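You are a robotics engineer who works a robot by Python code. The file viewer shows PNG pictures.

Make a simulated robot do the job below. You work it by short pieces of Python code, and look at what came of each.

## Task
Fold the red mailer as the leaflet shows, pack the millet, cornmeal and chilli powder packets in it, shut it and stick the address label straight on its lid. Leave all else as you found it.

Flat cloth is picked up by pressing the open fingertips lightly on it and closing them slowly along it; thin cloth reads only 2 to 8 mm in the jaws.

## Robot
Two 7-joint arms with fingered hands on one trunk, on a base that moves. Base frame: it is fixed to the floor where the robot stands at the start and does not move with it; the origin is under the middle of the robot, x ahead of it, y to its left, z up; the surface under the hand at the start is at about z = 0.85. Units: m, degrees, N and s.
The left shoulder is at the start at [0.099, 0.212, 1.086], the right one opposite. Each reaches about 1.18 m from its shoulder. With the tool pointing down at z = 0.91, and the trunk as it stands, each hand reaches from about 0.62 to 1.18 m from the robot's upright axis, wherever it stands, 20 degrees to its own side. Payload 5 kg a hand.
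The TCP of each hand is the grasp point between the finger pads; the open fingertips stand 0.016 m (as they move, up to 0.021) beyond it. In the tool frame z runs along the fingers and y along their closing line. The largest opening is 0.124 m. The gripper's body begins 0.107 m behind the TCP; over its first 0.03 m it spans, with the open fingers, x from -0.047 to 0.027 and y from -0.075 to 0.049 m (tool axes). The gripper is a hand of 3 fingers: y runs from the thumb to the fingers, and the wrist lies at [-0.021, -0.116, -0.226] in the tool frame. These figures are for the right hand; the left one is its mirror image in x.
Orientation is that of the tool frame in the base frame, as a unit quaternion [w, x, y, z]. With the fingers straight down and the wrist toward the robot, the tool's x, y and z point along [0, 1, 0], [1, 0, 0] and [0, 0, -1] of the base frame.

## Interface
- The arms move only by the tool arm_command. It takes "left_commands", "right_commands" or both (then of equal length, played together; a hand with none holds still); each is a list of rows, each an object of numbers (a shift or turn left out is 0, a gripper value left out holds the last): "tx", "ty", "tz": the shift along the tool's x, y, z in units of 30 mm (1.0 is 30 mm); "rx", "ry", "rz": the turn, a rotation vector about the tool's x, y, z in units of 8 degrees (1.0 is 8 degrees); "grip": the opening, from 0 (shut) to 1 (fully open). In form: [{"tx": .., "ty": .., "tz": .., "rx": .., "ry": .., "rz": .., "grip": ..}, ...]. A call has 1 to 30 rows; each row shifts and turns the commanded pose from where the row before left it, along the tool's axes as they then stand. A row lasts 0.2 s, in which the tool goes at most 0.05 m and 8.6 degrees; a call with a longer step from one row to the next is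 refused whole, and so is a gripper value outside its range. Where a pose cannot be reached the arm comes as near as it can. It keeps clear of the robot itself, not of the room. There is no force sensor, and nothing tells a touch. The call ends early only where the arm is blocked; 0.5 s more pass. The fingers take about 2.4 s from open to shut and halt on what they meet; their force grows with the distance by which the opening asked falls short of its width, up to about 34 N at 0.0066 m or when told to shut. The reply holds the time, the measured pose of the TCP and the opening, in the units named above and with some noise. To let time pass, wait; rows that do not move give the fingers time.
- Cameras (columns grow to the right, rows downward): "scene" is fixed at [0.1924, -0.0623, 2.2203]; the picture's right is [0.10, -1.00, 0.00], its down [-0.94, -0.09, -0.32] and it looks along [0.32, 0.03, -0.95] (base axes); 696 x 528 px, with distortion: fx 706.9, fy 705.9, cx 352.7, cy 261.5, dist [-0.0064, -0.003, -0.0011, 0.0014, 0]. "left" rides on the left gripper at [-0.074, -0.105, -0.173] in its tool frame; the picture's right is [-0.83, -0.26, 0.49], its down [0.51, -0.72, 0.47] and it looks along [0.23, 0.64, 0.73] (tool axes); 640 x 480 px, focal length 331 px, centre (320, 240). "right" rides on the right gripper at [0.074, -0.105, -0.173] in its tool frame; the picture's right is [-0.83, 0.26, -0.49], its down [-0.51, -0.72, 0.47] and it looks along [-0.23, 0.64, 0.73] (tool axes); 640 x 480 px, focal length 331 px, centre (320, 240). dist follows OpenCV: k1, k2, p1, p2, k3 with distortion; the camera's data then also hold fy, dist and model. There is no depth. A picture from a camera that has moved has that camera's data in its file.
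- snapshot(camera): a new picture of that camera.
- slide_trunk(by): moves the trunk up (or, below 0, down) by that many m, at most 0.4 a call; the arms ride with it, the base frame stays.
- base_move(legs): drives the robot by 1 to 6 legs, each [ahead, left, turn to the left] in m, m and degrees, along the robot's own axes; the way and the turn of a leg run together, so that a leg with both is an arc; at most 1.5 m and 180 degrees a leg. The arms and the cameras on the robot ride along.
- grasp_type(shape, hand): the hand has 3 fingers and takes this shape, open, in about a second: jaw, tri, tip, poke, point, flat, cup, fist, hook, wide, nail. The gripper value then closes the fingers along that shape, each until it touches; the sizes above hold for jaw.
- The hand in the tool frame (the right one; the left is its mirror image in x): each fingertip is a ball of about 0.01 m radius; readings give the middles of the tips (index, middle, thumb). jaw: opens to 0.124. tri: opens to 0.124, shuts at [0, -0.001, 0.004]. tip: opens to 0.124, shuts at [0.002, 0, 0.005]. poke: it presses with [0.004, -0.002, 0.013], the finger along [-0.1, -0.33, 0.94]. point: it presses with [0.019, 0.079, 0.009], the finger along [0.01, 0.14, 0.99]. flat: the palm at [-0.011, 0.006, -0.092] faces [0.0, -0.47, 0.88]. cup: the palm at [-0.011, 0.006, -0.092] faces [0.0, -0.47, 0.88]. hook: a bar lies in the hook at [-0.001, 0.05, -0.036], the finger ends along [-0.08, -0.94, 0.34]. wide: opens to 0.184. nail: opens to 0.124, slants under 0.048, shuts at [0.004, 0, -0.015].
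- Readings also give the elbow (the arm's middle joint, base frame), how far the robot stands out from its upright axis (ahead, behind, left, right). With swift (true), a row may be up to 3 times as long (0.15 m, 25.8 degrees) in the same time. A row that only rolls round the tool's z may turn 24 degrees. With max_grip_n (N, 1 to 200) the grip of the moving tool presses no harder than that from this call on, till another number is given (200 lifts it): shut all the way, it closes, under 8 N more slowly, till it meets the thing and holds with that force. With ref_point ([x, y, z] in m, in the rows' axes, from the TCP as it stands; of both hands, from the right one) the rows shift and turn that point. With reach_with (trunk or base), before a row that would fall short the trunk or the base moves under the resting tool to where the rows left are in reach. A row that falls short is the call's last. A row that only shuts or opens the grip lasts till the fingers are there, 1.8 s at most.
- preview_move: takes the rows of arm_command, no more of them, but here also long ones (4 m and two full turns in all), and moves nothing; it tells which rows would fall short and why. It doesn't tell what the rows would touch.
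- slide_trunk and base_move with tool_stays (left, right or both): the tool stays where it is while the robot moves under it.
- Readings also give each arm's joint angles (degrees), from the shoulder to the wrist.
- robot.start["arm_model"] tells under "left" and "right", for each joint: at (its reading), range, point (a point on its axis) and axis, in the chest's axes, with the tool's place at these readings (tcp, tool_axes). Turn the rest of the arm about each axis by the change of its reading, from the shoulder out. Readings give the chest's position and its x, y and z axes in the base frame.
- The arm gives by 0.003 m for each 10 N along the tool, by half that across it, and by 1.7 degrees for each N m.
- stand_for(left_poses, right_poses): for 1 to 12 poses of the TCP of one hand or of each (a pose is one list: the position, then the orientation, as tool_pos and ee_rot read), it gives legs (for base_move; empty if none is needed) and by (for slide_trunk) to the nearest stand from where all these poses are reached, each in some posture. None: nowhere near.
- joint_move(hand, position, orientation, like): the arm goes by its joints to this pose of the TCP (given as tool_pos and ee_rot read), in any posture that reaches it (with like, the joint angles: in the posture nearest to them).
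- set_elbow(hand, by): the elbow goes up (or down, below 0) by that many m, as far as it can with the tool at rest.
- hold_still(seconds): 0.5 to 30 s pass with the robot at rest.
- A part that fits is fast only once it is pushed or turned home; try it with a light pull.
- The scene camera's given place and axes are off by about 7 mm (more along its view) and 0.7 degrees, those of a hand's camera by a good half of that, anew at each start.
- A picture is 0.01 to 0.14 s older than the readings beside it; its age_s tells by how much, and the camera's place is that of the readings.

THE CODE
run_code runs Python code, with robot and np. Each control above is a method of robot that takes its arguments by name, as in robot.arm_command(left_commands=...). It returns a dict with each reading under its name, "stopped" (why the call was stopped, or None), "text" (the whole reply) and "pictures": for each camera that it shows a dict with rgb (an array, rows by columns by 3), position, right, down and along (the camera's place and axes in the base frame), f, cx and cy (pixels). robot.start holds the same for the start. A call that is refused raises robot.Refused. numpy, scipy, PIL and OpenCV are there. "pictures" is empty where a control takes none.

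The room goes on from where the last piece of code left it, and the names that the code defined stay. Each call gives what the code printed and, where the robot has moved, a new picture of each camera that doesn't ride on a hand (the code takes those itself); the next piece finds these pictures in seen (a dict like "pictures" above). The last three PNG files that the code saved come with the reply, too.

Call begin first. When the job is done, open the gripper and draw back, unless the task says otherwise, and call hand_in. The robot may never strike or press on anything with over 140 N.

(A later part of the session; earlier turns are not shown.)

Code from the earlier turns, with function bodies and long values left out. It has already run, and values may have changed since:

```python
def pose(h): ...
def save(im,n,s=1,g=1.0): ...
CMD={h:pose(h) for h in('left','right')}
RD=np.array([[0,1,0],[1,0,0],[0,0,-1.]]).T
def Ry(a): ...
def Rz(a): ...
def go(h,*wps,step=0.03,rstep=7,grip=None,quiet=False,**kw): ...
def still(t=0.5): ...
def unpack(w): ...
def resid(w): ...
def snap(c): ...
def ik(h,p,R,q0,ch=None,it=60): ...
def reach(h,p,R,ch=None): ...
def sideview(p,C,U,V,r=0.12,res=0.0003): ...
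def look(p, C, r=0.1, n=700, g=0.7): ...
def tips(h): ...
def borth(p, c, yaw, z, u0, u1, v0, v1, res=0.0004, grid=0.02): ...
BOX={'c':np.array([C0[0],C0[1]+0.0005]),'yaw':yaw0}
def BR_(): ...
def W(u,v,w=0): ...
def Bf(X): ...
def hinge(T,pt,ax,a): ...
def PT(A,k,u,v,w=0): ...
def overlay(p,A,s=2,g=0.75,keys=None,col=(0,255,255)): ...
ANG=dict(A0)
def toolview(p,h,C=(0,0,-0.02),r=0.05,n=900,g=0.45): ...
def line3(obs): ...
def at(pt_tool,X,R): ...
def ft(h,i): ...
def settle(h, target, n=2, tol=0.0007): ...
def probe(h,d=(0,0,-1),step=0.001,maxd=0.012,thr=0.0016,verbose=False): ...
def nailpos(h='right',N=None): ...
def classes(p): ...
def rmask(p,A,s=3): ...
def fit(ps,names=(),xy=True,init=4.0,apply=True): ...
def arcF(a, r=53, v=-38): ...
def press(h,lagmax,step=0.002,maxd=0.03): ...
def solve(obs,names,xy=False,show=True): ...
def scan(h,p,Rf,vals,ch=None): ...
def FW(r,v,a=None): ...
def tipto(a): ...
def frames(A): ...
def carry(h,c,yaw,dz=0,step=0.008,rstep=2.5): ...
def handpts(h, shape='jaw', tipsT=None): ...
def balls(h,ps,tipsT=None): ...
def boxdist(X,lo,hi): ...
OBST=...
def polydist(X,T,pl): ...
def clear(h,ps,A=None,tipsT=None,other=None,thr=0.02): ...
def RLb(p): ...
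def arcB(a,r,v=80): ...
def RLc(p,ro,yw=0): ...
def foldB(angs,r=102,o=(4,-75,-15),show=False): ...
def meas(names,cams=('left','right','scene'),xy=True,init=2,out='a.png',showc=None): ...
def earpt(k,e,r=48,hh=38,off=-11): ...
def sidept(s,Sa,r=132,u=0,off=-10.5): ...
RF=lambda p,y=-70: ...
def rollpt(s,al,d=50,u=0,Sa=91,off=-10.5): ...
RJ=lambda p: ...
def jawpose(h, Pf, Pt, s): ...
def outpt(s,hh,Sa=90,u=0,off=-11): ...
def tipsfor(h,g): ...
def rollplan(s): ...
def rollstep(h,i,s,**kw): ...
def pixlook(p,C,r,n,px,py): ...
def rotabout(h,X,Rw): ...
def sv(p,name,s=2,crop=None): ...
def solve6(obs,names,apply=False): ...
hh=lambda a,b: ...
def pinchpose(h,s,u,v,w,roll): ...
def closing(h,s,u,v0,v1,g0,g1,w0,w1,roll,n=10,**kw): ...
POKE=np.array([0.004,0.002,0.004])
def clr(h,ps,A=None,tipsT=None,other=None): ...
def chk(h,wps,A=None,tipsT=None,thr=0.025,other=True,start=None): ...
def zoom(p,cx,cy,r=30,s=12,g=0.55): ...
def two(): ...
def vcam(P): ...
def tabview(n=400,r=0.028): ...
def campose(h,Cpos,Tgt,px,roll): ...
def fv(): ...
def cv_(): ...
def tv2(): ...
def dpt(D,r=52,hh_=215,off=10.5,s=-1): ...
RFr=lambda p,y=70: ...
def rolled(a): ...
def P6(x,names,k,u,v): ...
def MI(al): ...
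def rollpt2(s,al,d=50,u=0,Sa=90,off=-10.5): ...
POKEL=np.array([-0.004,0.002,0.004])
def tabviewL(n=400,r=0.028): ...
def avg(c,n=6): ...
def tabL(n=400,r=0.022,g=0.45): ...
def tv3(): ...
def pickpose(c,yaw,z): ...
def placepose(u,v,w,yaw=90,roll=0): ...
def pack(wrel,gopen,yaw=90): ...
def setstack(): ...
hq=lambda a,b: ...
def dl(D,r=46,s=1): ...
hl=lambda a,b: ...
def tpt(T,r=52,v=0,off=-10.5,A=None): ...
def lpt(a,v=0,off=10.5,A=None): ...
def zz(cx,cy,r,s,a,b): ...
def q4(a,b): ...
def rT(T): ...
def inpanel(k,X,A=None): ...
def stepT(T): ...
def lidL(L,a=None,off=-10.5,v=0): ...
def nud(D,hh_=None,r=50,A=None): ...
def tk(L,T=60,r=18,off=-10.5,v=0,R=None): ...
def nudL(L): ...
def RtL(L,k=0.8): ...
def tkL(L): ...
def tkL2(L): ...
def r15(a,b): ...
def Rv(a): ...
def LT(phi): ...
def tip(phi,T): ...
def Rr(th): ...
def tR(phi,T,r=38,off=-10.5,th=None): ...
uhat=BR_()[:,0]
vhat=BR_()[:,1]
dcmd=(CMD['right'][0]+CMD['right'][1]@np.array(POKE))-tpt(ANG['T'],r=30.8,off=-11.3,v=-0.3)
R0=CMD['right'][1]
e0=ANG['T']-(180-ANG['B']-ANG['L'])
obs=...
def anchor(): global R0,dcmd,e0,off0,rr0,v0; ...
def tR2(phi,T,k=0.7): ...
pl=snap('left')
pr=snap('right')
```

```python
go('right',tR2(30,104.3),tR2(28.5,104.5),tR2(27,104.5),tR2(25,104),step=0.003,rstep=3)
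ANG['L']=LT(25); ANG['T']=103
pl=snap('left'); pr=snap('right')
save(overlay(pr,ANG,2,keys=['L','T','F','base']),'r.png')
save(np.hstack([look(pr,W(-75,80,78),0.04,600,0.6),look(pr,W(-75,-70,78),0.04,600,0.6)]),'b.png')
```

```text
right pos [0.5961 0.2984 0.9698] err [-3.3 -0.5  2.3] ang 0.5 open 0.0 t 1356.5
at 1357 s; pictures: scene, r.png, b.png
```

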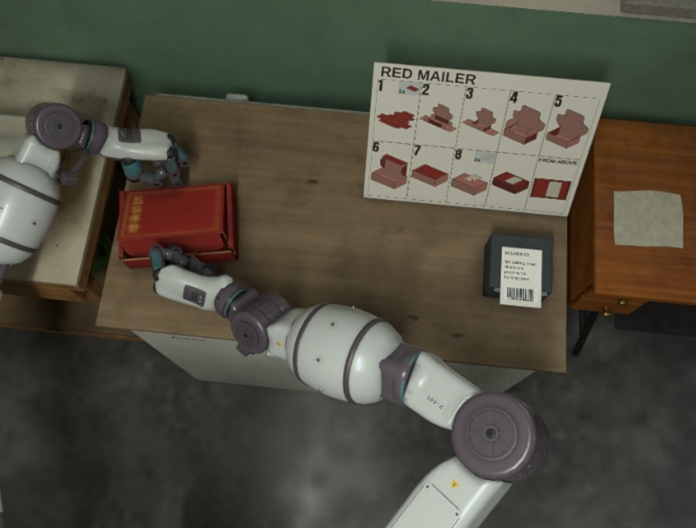

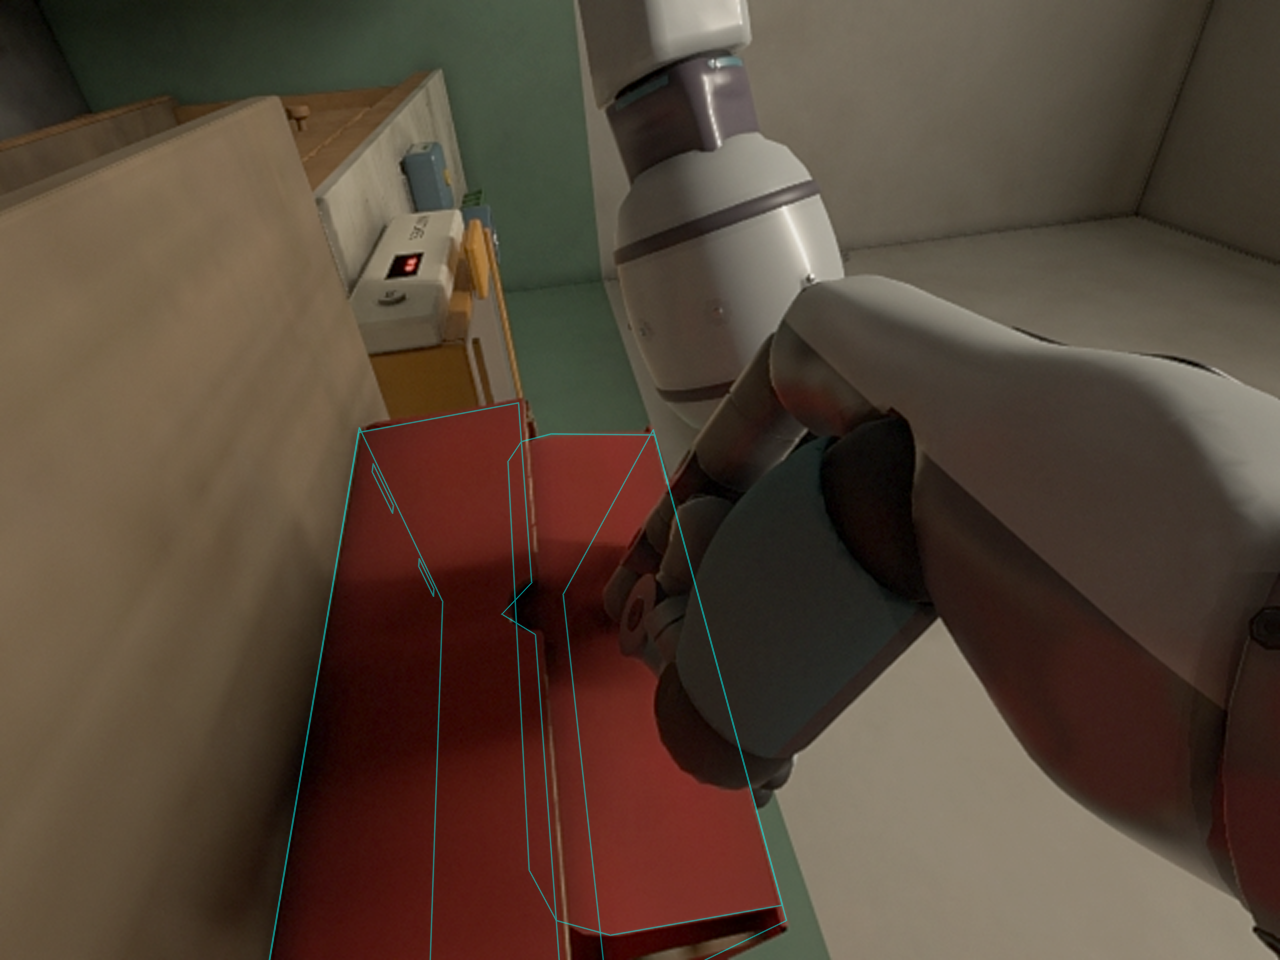

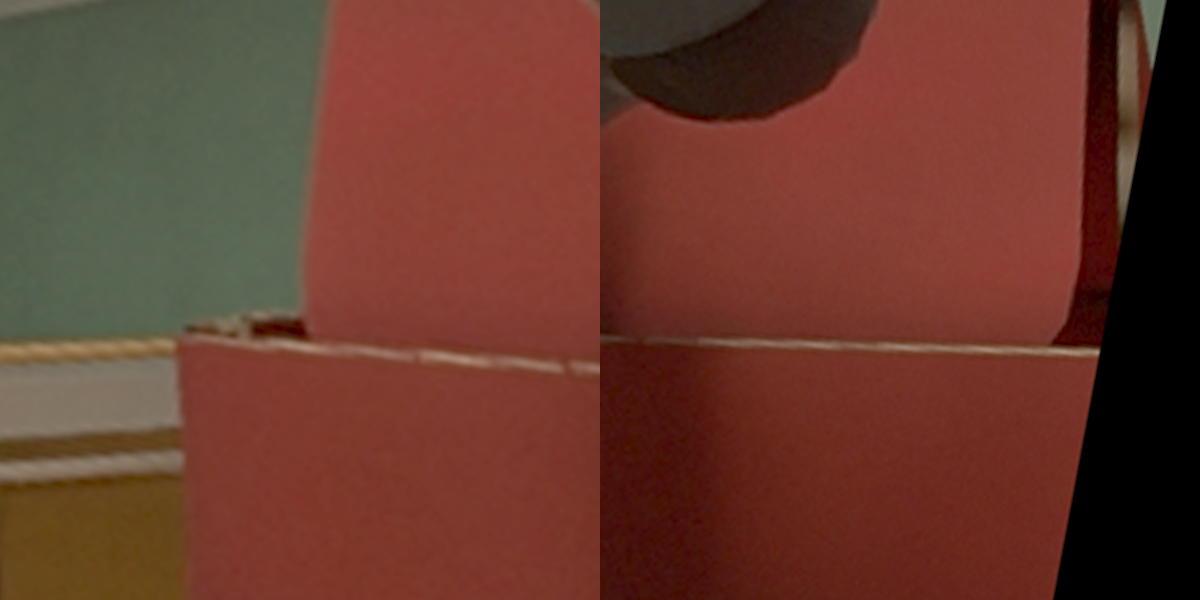

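```python
Rfix=CMD['right'][1]
def tR3(phi,T,off=None): return at(POKE,tpt(T,r=rr0,v=v0,off=off0 if off is None else off,A={'L':LT(phi)})+dcmd,Rfix)
for s in ((22,102.5),(19.5,101)):
    P=tR3(*s); print(s,tip(*s),Bf(P[0]+P[1]@np.array(POKE)).round(),clear('right',P,{'L':LT(s[0]),'T':s[1]},thr=0.06))
go('right',tR3(23,103),tR3(21,102),tR3(19.5,101),step=0.003)
ANG['L']=LT(19.5); ANG['T']=100
pr0=snap('right'); im0=overlay(pr0,ANG,1.5,keys=['L','T','F','base'])[250:,200:700]
p,R=CMD['right']
go('right',p-uhat*0.008,p-uhat*0.016+[0,0,0.002],p-uhat*0.03+[0,0,0.012],step=0.004)
still(1.0)
pl=snap('left'); pr=snap('right')
save(np.hstack([im0,overlay(pr,ANG,1.5,keys=['L','T','F','base'])[250:,200:700]]),'r.png',1.4); save(overlay(pl,ANG,2,keys=['L','T','F','base']),'l.png')
```

```text
(22, 102.5) [-68.6  55.9] [-71.   1.  93.] T:0(index2) F:14(index2) L:22(index2) stack:39(index2) FEr:52(thumb1) corn:53(index2) Sr:56(thumb1) Mr:56(thumb1) Ir:56(thumb1) board:60(cam)
(19.5, 101) [-69.5  50.3] [-73.   1.  87.] T:0(index2) F:9(index2) L:22(index2) stack:33(index2) corn:47(index2) FEr:52(thumb1) board:55(cam) Sr:55(thumb1) Mr:56(thumb1) Ir:56(thumb1)
right pos [0.594  0.2964 0.9553] err [-1.8 -1.9  0.3] ang 0.4 open 0.0 t 1358.3
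right pos [0.5639 0.2904 0.9682] err [-2.4 -2.5  1.2] ang 0.6 open 0.0 t 1360.8
at 1362 s; pictures: scene, r.png, l.png
```

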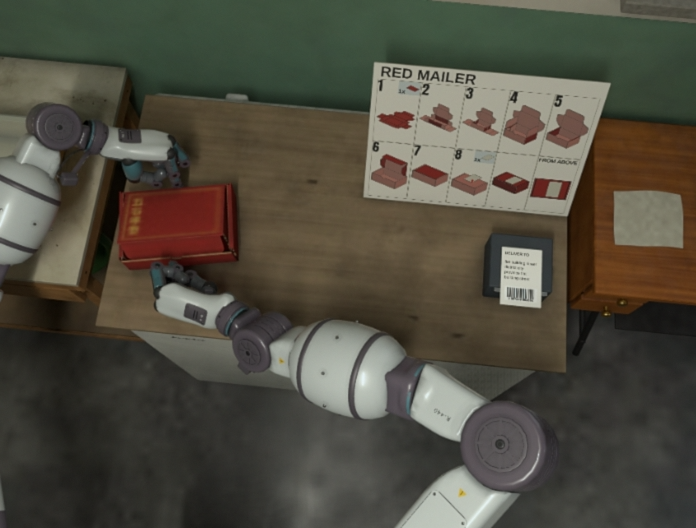

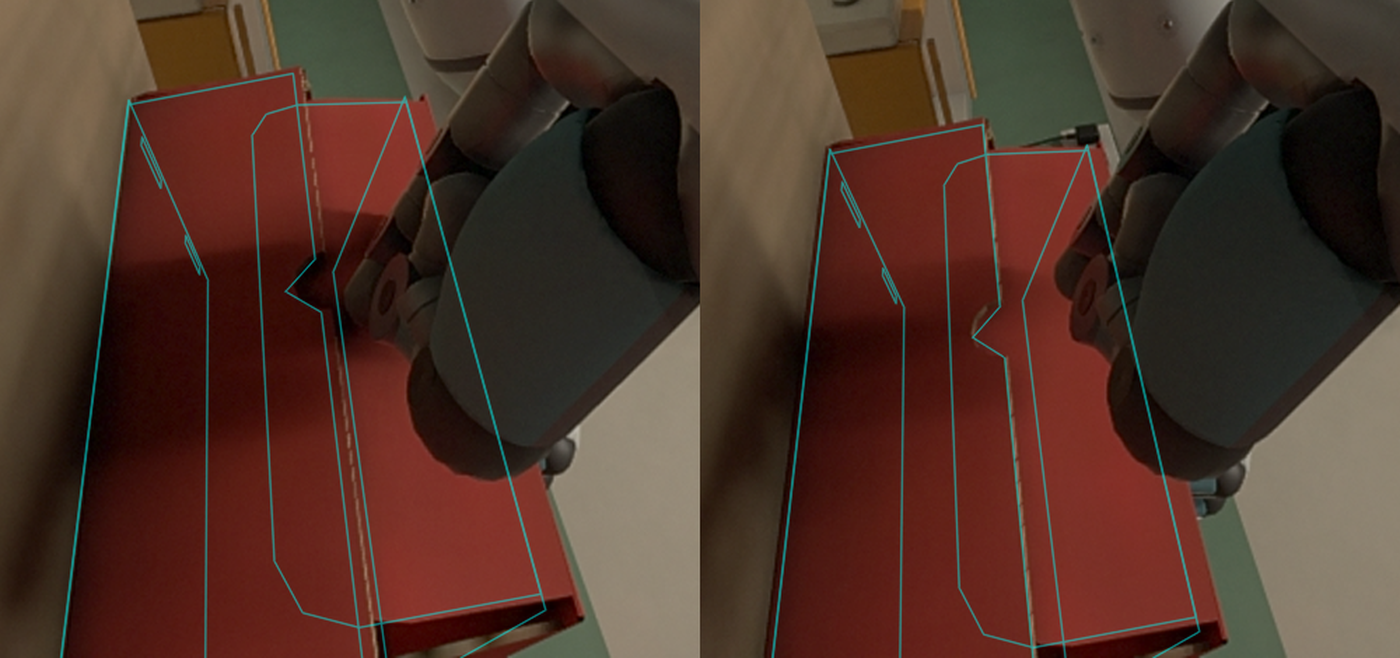

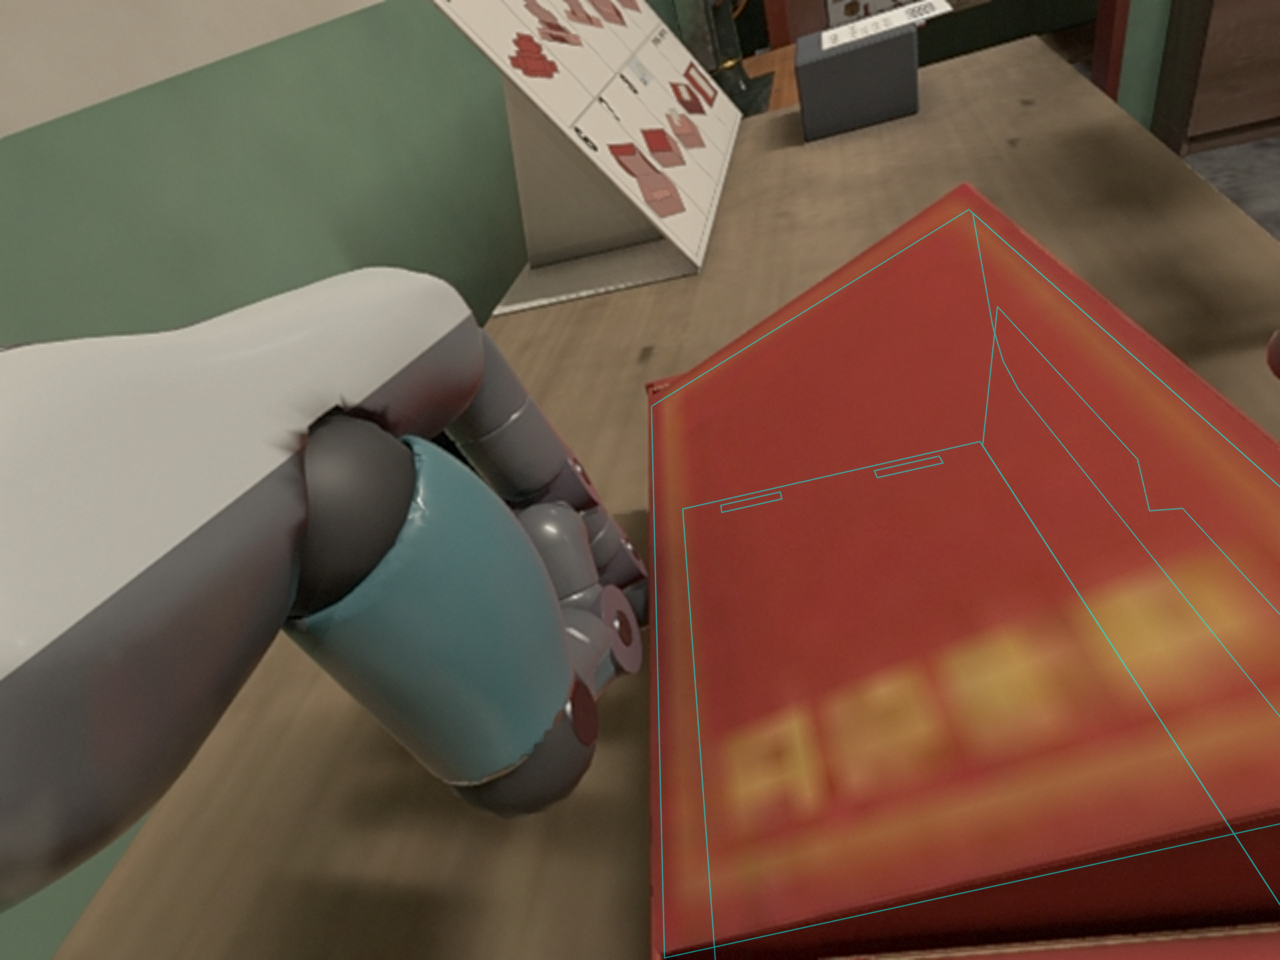

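```python
ANG['L']=LT(23); ANG['T']=97
Rt=BR_()@Rz(-80)@Ry(-15)@RD
def lidP(phi,a=118,off=-11,v=0): return at(POKEL,lpt(a,v=v,off=off,A={'L':LT(phi)}),Rt)
p,R=CMD['left']
wl=[p+uhat*0.012,at(POKEL,W(88,0,130),Rt),lidP(23,off=-35),lidP(23,off=-18)]
print(chk('left',wl,thr=0.03))
# right hand a little farther off, to the front right
p,R=CMD['right']
go('right',p-uhat*0.03-vhat*0.05+[0,0,0.01])
chk('left',wl+[lidP(0)],thr=0.0)
go('left',*wl,step=0.02); settle('left',wl[-1])
go('left',*[lidP(f) for f in (23,21,19,17,15,13,11)],step=0.004)
ANG['L']=LT(11); ANG['T']=93
pl=snap('left'); pr=snap('right')
save(overlay(pr,ANG,2,keys=['L','T','F','base']),'r.png'); save(overlay(pl,ANG,2,keys=['L','T','F','base']),'l.png')
```

```text
left path n=21: B:5(index2@0) L:8(index2@20) T:14(index2@20) Il:25(thumb1@0) Ml:25(thumb1@0) Dl:26(thumb1@0) Sl:28(thumb1@0) hand:57(index2/index2@20)
0.004994089477340908
right pos [0.5439 0.2379 0.9792] err [-1.8 -0.4  2.2] ang 0.6 open 0.0 t 1362.7
left path n=26: L:-10(index2@24) T:-6(index2@25) hand:74(index2/index2@25)
left pos [0.6362 0.3126 1.003 ] err [1.7 0.1 2.1] ang 0.3 open 0.0 t 1365.7
left pos [0.6226 0.3079 0.9703] err [ 0.  -2.5 -1.2] ang 0.4 open 0.0 t 1370.9
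at 1371 s; pictures: scene, r.png, l.png
```

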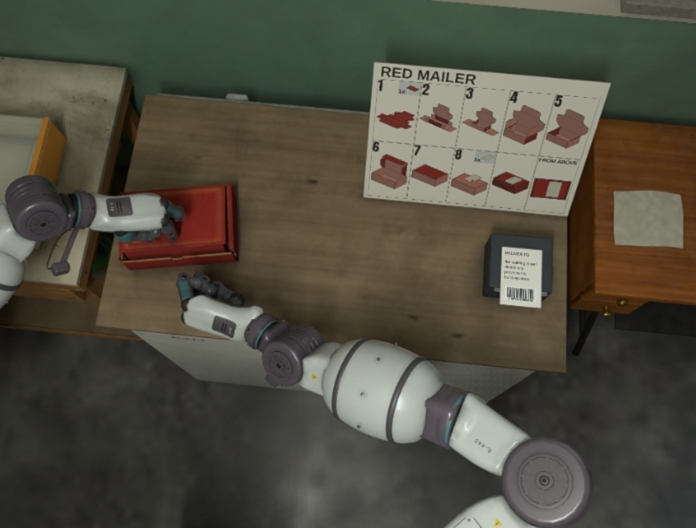

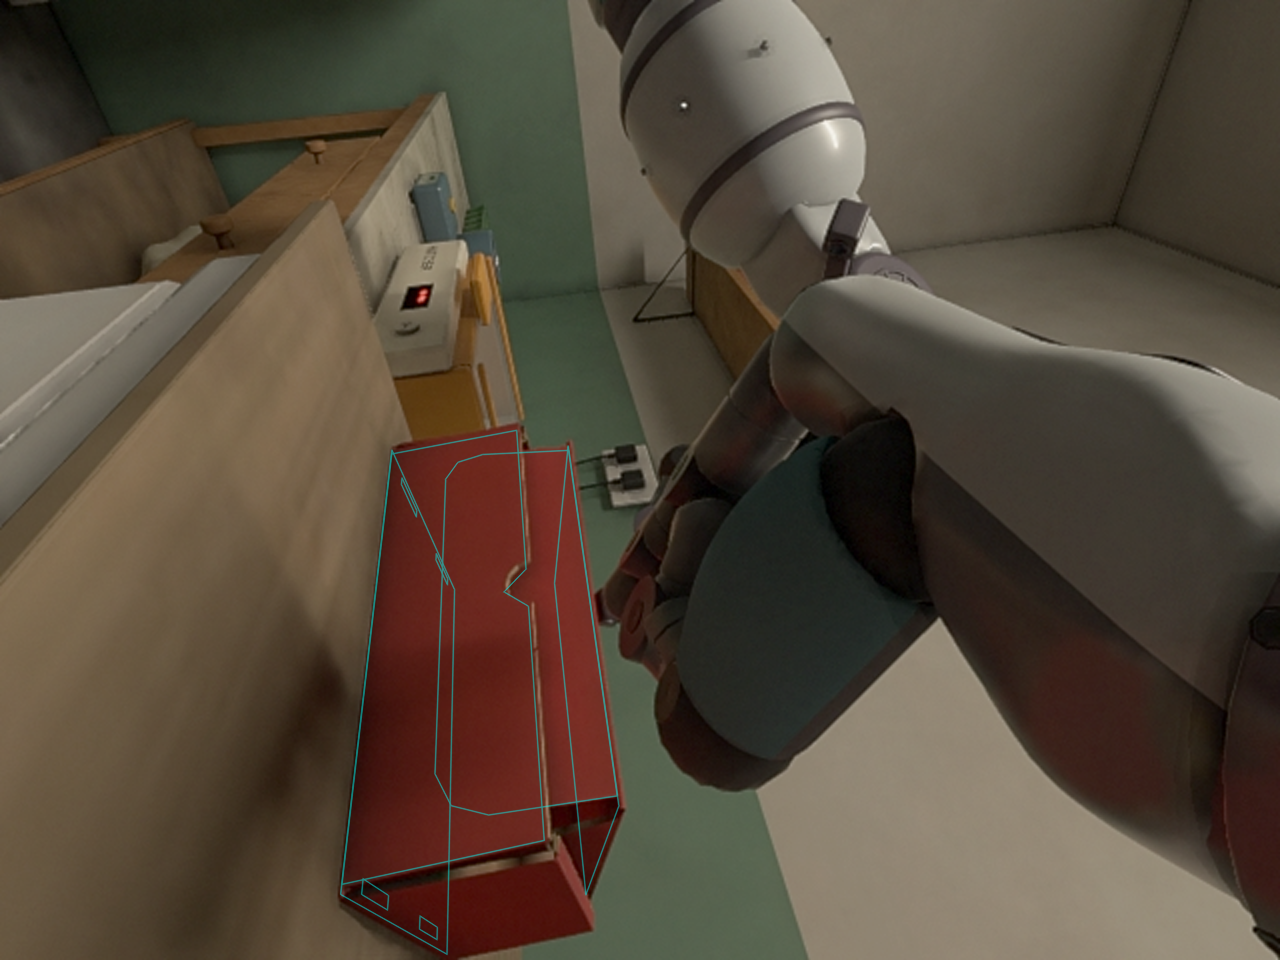

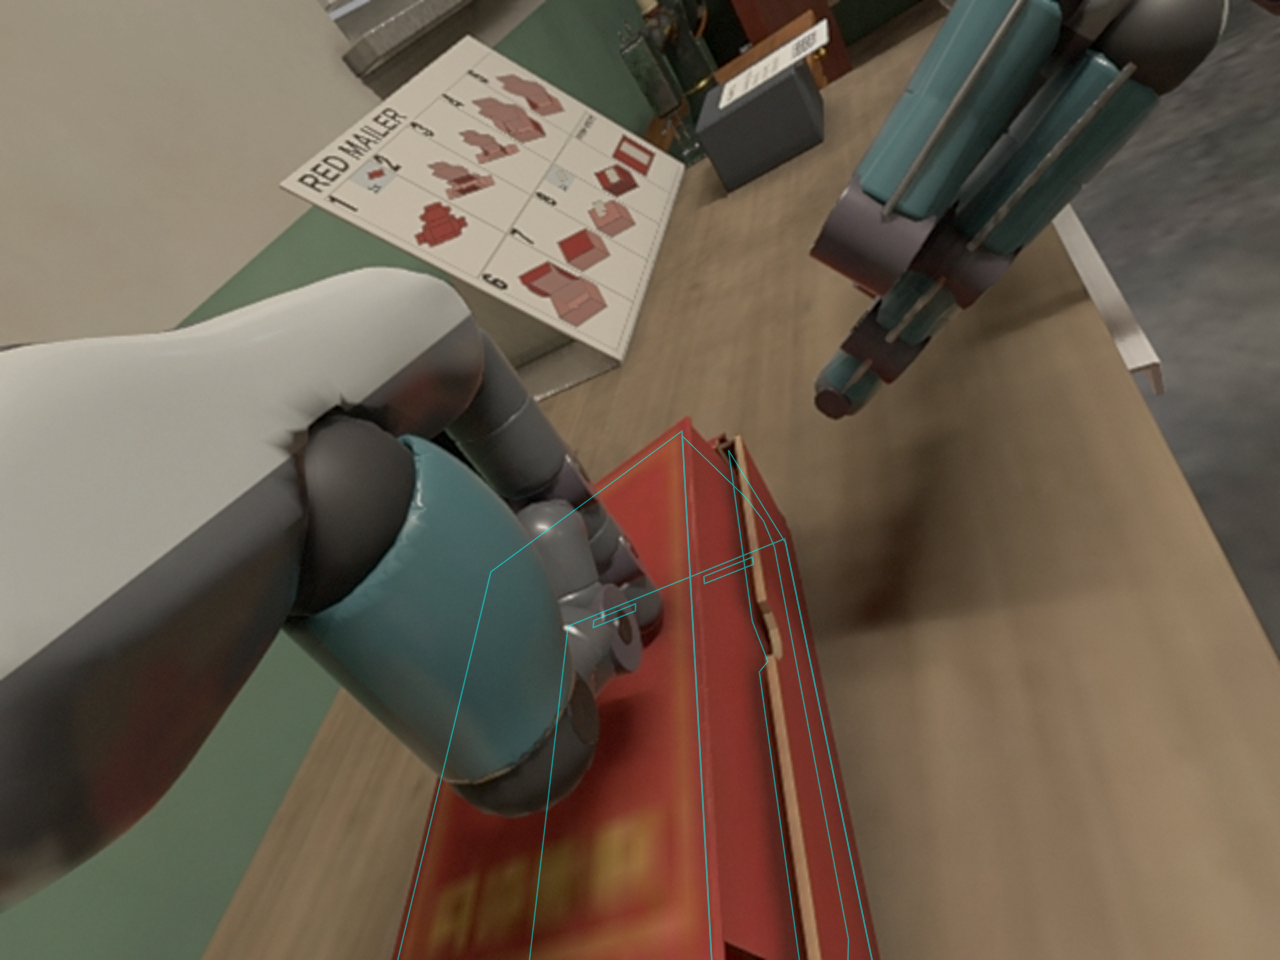

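```python
for f in (8,5,3,1.5,0):
    go('left',lidP(f),step=0.004,quiet=True); print(f,Bf(tips('left')[0]).round(1),((pose('left')[0]-CMD['left'][0])*1000).round(1))
ANG['L']=LT(0); ANG['T']=89
pl=snap('left'); pr=snap('right')
save(overlay(pr,ANG,2,keys=['L','F','base']),'r.png'); save(pl,'l.png',2,0.7)
```

```text
8 [-50.3  -0.5  98.5] [ 1.  -2.   1.1]
5 [-52.2   0.5  92.1] [ 0.3 -1.2  0.8]
3 [-52.1  -1.1  88.9] [ 1.1 -1.   1. ]
1.5 [-52.4  -1.4  84.8] [ 1.2 -1.3 -0.1]
0 [-51.2  -0.3  83.3] [1.1 0.1 1.1]
at 1375 s; pictures: scene, r.png, l.png
```

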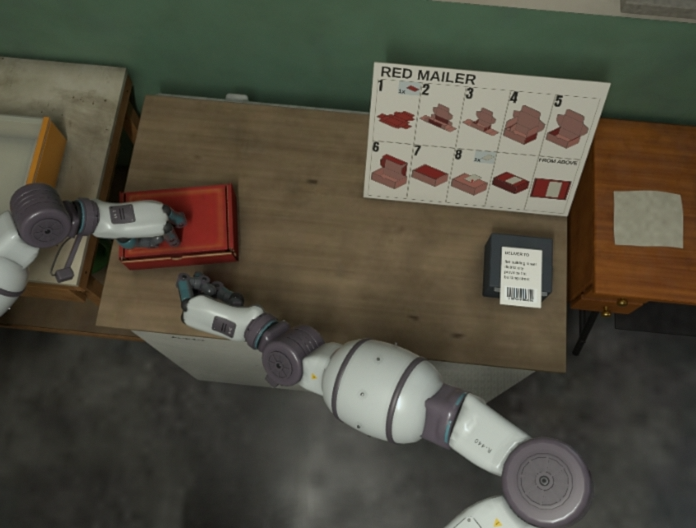

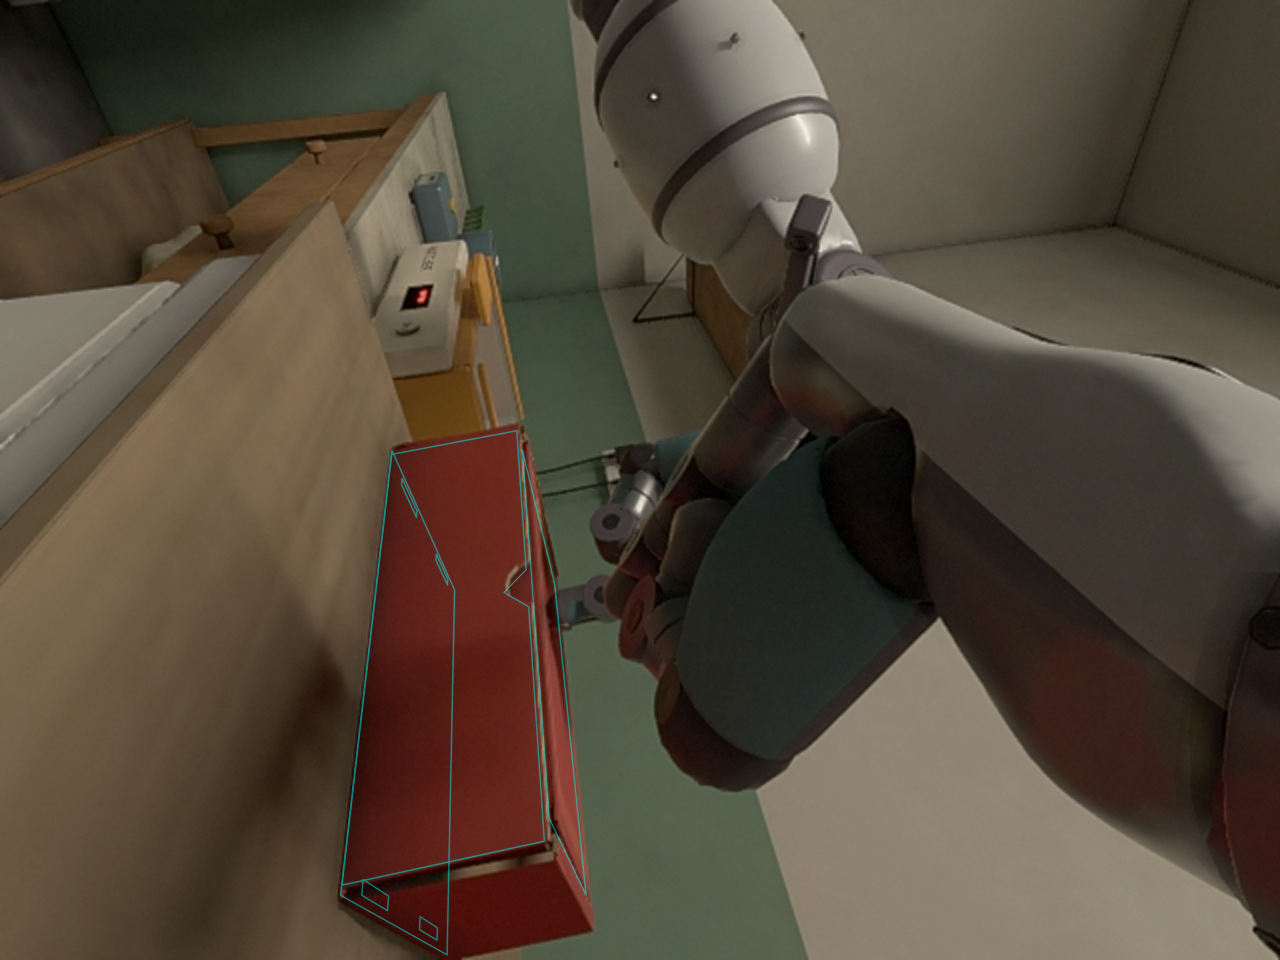

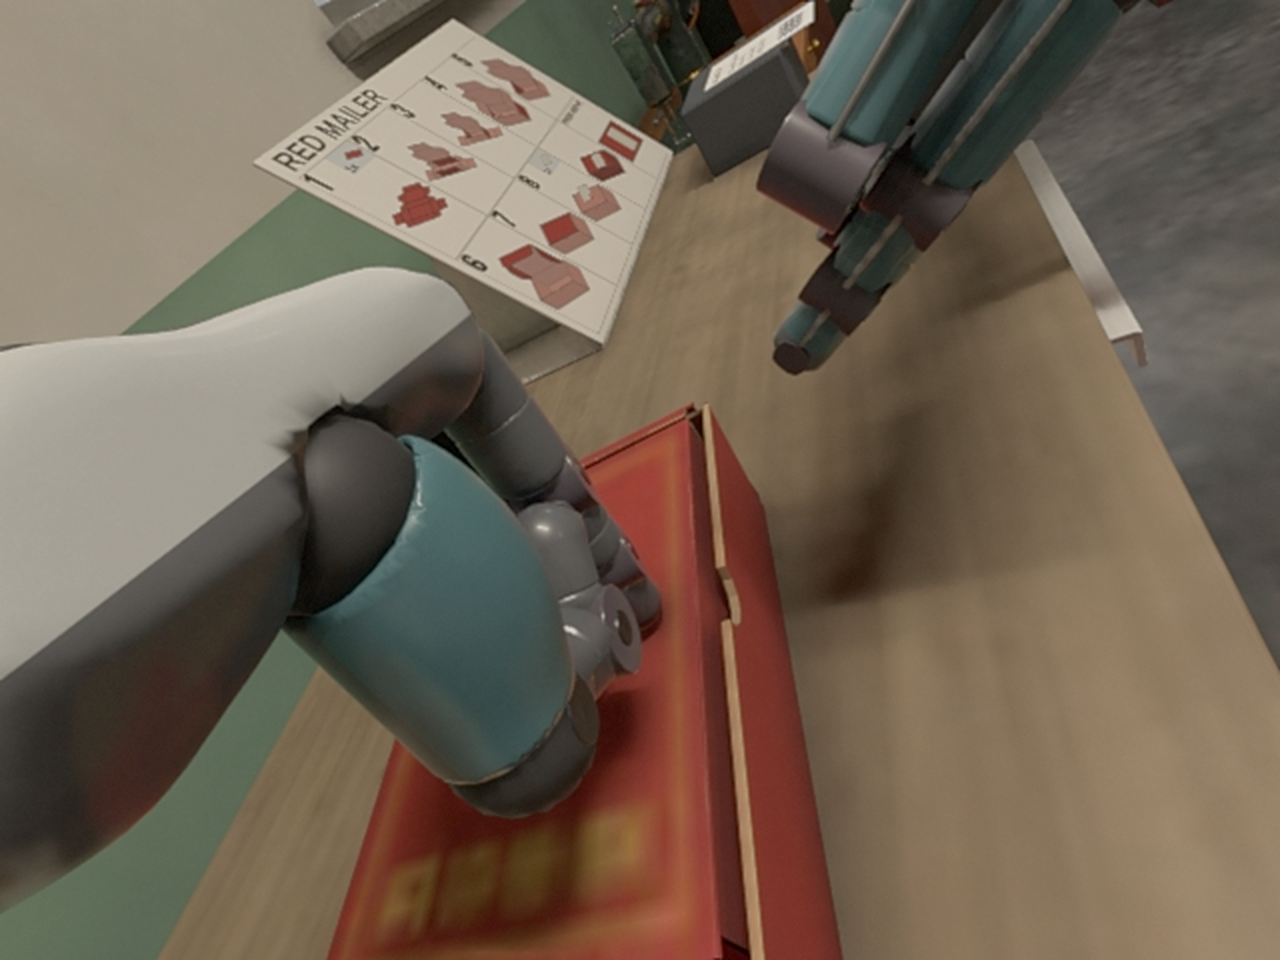

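```python
press('left',0.003,step=0.0015,maxd=0.012)
still(1.0)
pr0=snap('right')
p,R=CMD['left']
go('left',p+[0,0,0.02],p+[0,0,0.06],step=0.005)
still(2.0)
pl=snap('left'); pr=snap('right')
save(np.vstack([look(pr0,W(-70,-20,60),0.12,1000,0.6)[300:750],look(pr,W(-70,-20,60),0.12,1000,0.6)[300:750]]),'r.png'); save(pl,'l.png',2,0.7)
```

```text
left lags [-0.5, 0.2, -1.7, 0.4, 2.7, 4.3] ang 0.4 tips [[-53.9, -0.9, 77.8], [-41.3, 23.7, 134.9], [-61.3, 17.5, 128.8]]
left pos [0.6186 0.3082 1.0014] err [ 0.3 -1.5  1.2] ang 0.4 open 0.0 t 1382.6
at 1385 s; pictures: scene, r.png, l.png
```

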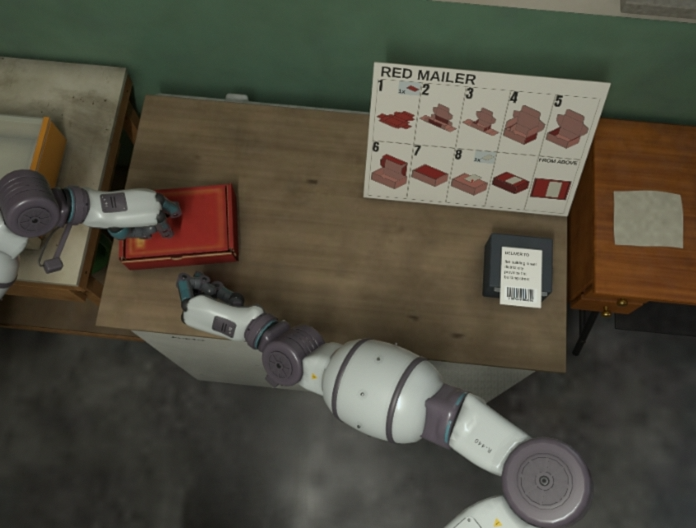

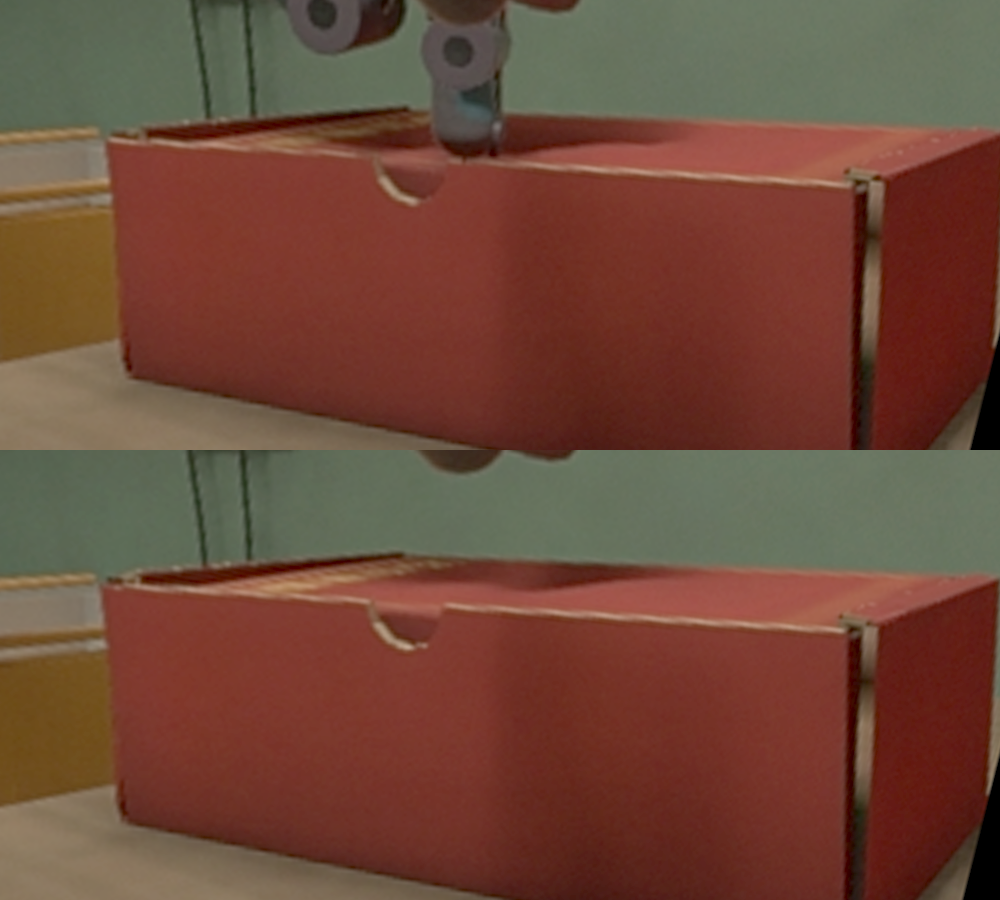

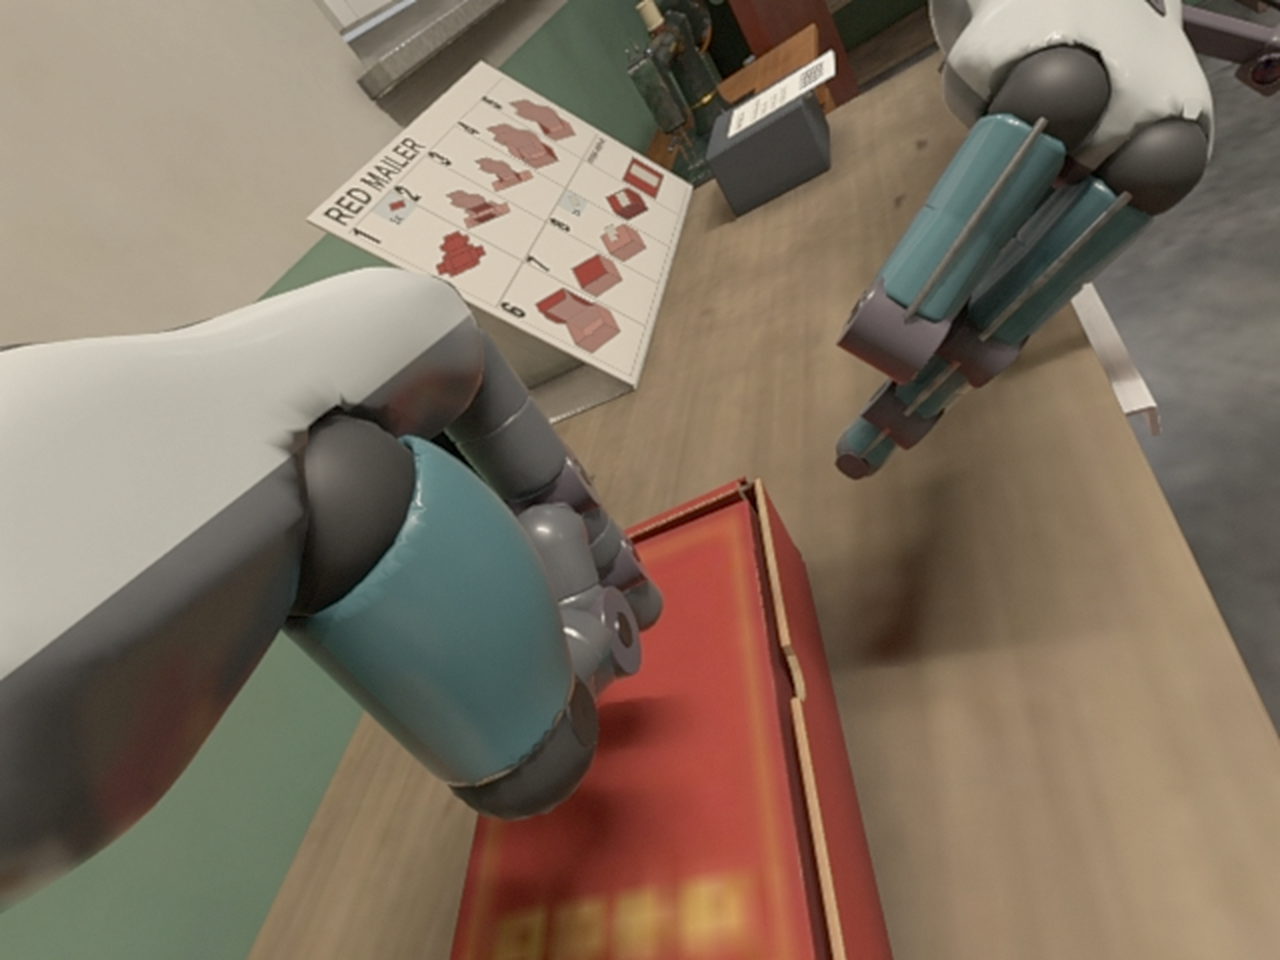

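```python
ps=snap('scene')
ANG['L']=LT(-2); ANG['T']=87; ANG['F']=85
save(overlay(pr,ANG,3,keys=['L','F','base','Sr','Sl','Ml','Mr'])[1200//2*0+600:1440,450:1000],'r.png',1.2)
save(overlay(pl,ANG,2,keys=['L','F','base','Sr','Sl','Ml','Mr']),'l.png')
save(zoom(ps,178,225,70,7),'a.png')
```

```text
at 1385 s; pictures: r.png, l.png, a.png
```

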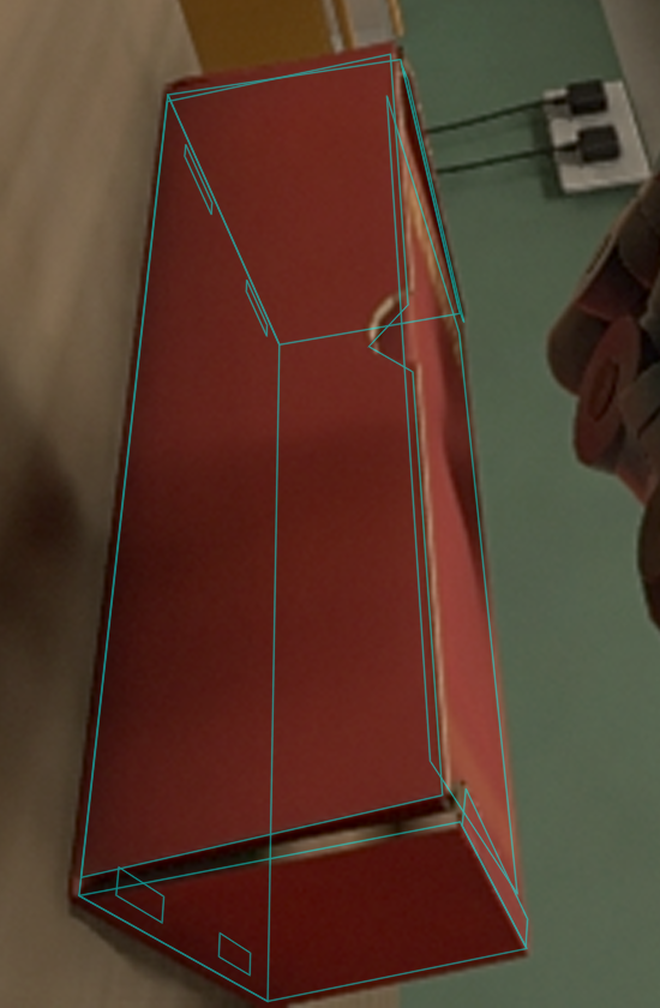

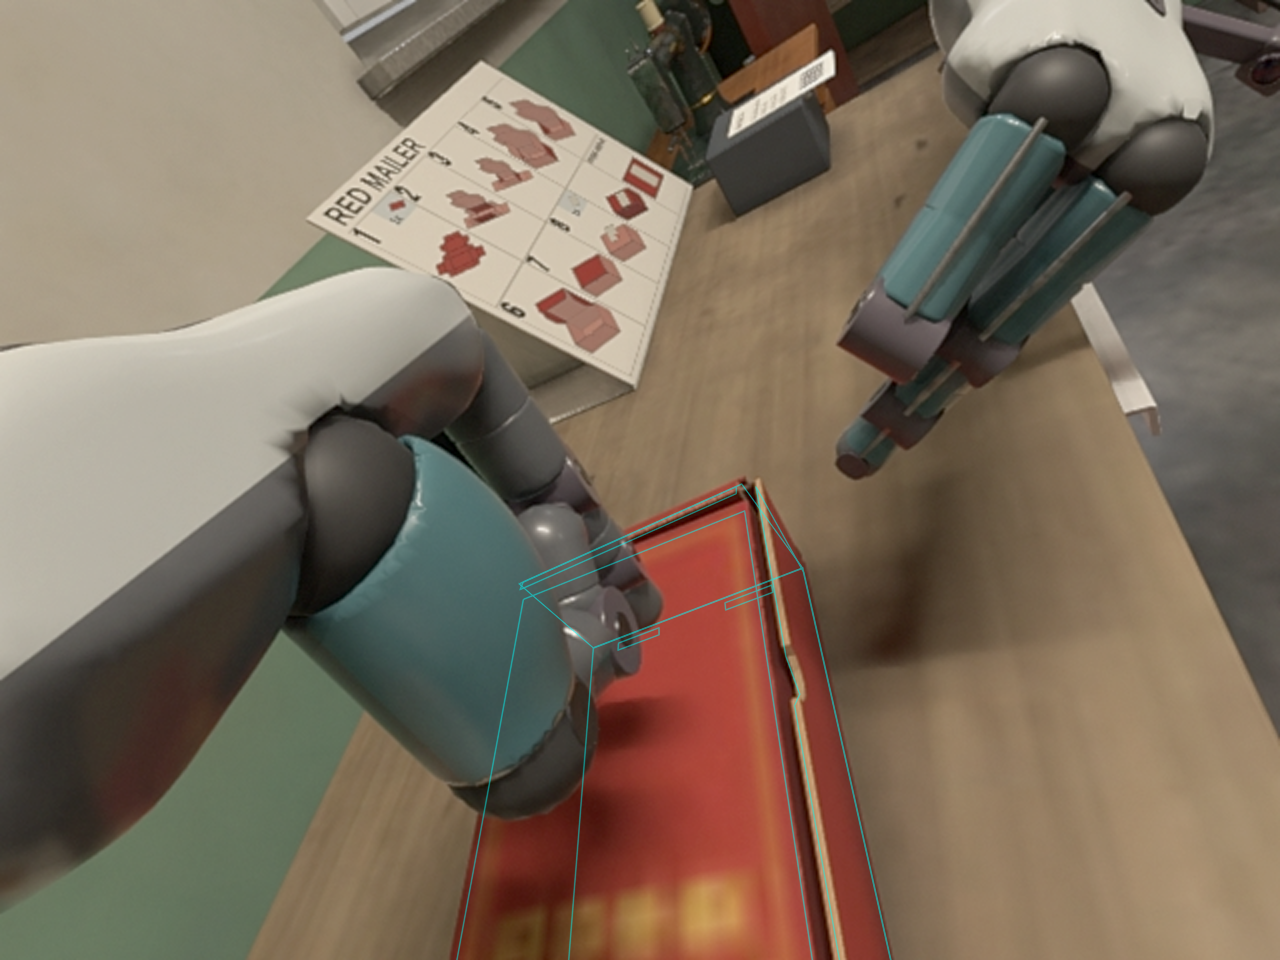

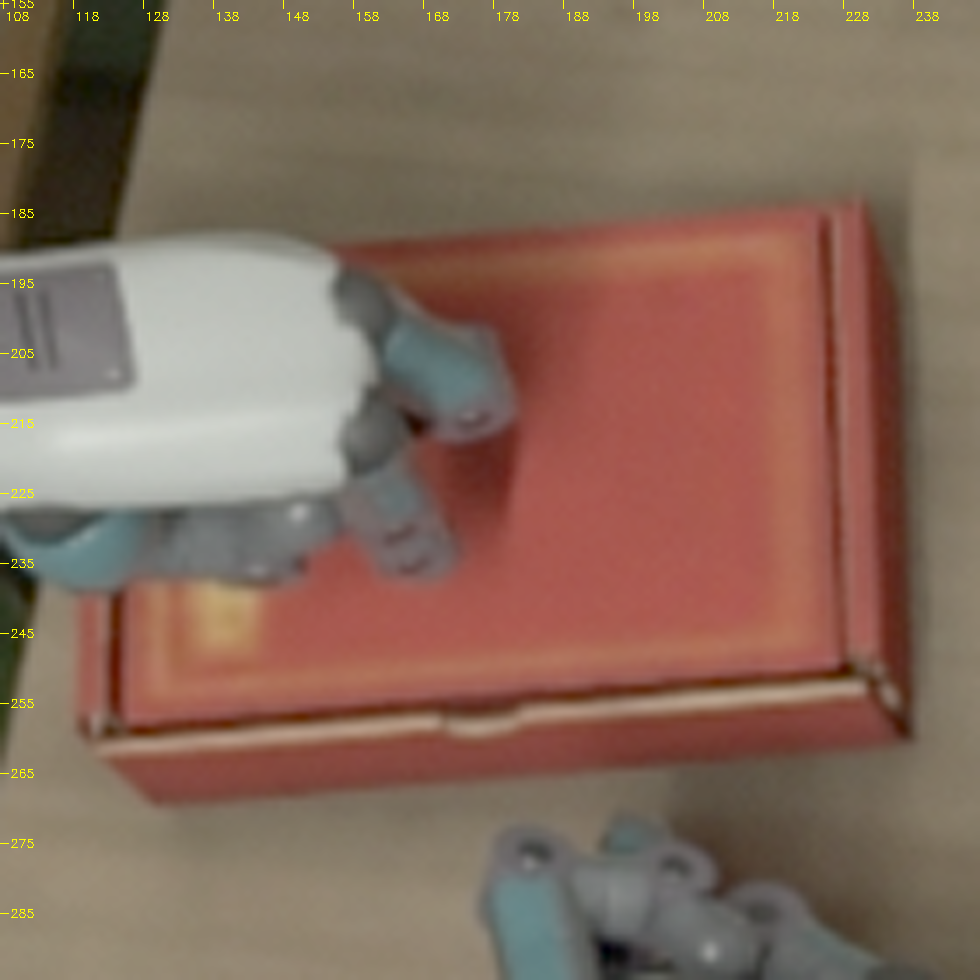

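```python
BOX['c']=BOX['c']-uhat[:2]*0.0012-vhat[:2]*0.0005
Rk=Rv(-15)@BR_()@Rz(-80)@Ry(-15)@RD
wl=[at(POKEL,W(60,0,140),Rt),at(POKEL,W(100,0,110),Rk),at(POKEL,W(92,0,48),Rk)]
c1=chk('left',wl,thr=0.03)
Rf=Rr(28)
wr=[at(POKE,W(-130,-30,100),Rf),at(POKE,W(-100,0,48),Rf)]
c2=chk('right',wr,thr=0.04,other=(wl[-1],))
print(clear('right',at(POKE,W(-79,0,48),Rf),{'F':92},thr=0.04), clear('left',at(POKEL,W(78,0,48),Rk),thr=0.02))
if min(c1,c2)>0.008:
    go('left',*wl,step=0.025); settle('left',wl[-1]); go('left',at(POKEL,W(79,0,48),Rk),step=0.004)
    go('right',*wr,step=0.025); settle('right',wr[-1])
    pr0=snap('right'); ps0=snap('scene')
    for u in (-86,-83,-81,-79,-77):
        go('right',at(POKE,W(u,0,48),Rf),step=0.003,quiet=True); print(u,Bf(tips('right')[0]).round(1),Bf(tips('left')[0]).round(1))
    pr=snap('right'); pl=snap('left')
    save(pl,'l.png',2,0.7); save(overlay(pr,{**ANG,'F':90},2,keys=['F','base','Sr']),'r.png')
```

```text
left path n=21: B:14(index2@20) L:18(index2@18) Il:21(thumb1@20) Ml:21(thumb1@20) Sl:23(thumb1@20) Dl:24(thumb1@20) BEl:27(thumb1@20) hand:87(index2/index2@0)
right path n=12: stack:-6(index2@11) corn:13(index2@11) F:17(index2@11) T:24(index2@11) L:29(index2@11) board:38(index2@11) hand:172(index2/index2@11)
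stack:-6(index2) F:2(index2) T:3(index2) corn:8(index2) L:10(index2) board:38(index2) base:38(index2) B:0(index2) L:7(index2) Il:16(thumb1) Ml:16(thumb1) Dl:17(thumb1) Sl:19(thumb1)
at 1385 s; pictures: none, as the robot has not moved
```

```python
OBST.pop('corn',None); OBST.pop('stack',None)
c2=chk('right',wr,thr=0.04,other=(wl[-1],))
if min(c1,c2)>0.008:
    go('left',*wl,step=0.025); settle('left',wl[-1]); go('left',at(POKEL,W(79,0,48),Rk),step=0.004)
    go('right',*wr,step=0.025); settle('right',wr[-1])
    pr0=snap('right'); ps0=snap('scene')
    for u in (-86,-83,-81,-79,-77):
        go('right',at(POKE,W(u,0,48),Rf),step=0.003,quiet=True); print(u,Bf(tips('right')[0]).round(1),Bf(tips('left')[0]).round(1))
    pr=snap('right'); pl=snap('left')
    save(pl,'l.png',2,0.7); save(overlay(pr,{**ANG,'F':90},2,keys=['F','base','Sr']),'r.png')
```

```text
right path n=12: F:17(index2@11) T:24(index2@11) L:29(index2@11) board:38(index2@11) hand:172(index2/index2@11)
left pos [0.7609 0.3307 0.9137] err [ 0.2 -3.5 -0.6] ang 0.5 open 0.0 t 1387.2
left pos [0.7486 0.3335 0.9121] err [ 0.7  1.5 -2.2] ang 0.1 open 0.0 t 1390.5
right pos [0.5697 0.2925 0.9172] err [-0.  -0.2  1. ] ang 0.3 open 0.0 t 1392.6
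-86 [-89.3  -3.4  47.9] [76.6  0.5 46.7]
-83 [-85.   -4.   47.4] [77.   0.7 46.7]
-81 [-84.6  -5.5  47. ] [78.2 -0.9 47.8]
-79 [-83.2  -3.7  46.8] [77.8  0.7 47.4]
-77 [-80.1  -3.1  48.6] [78.7  1.8 46.4]
at 1399 s; pictures: scene, l.png, r.png
```

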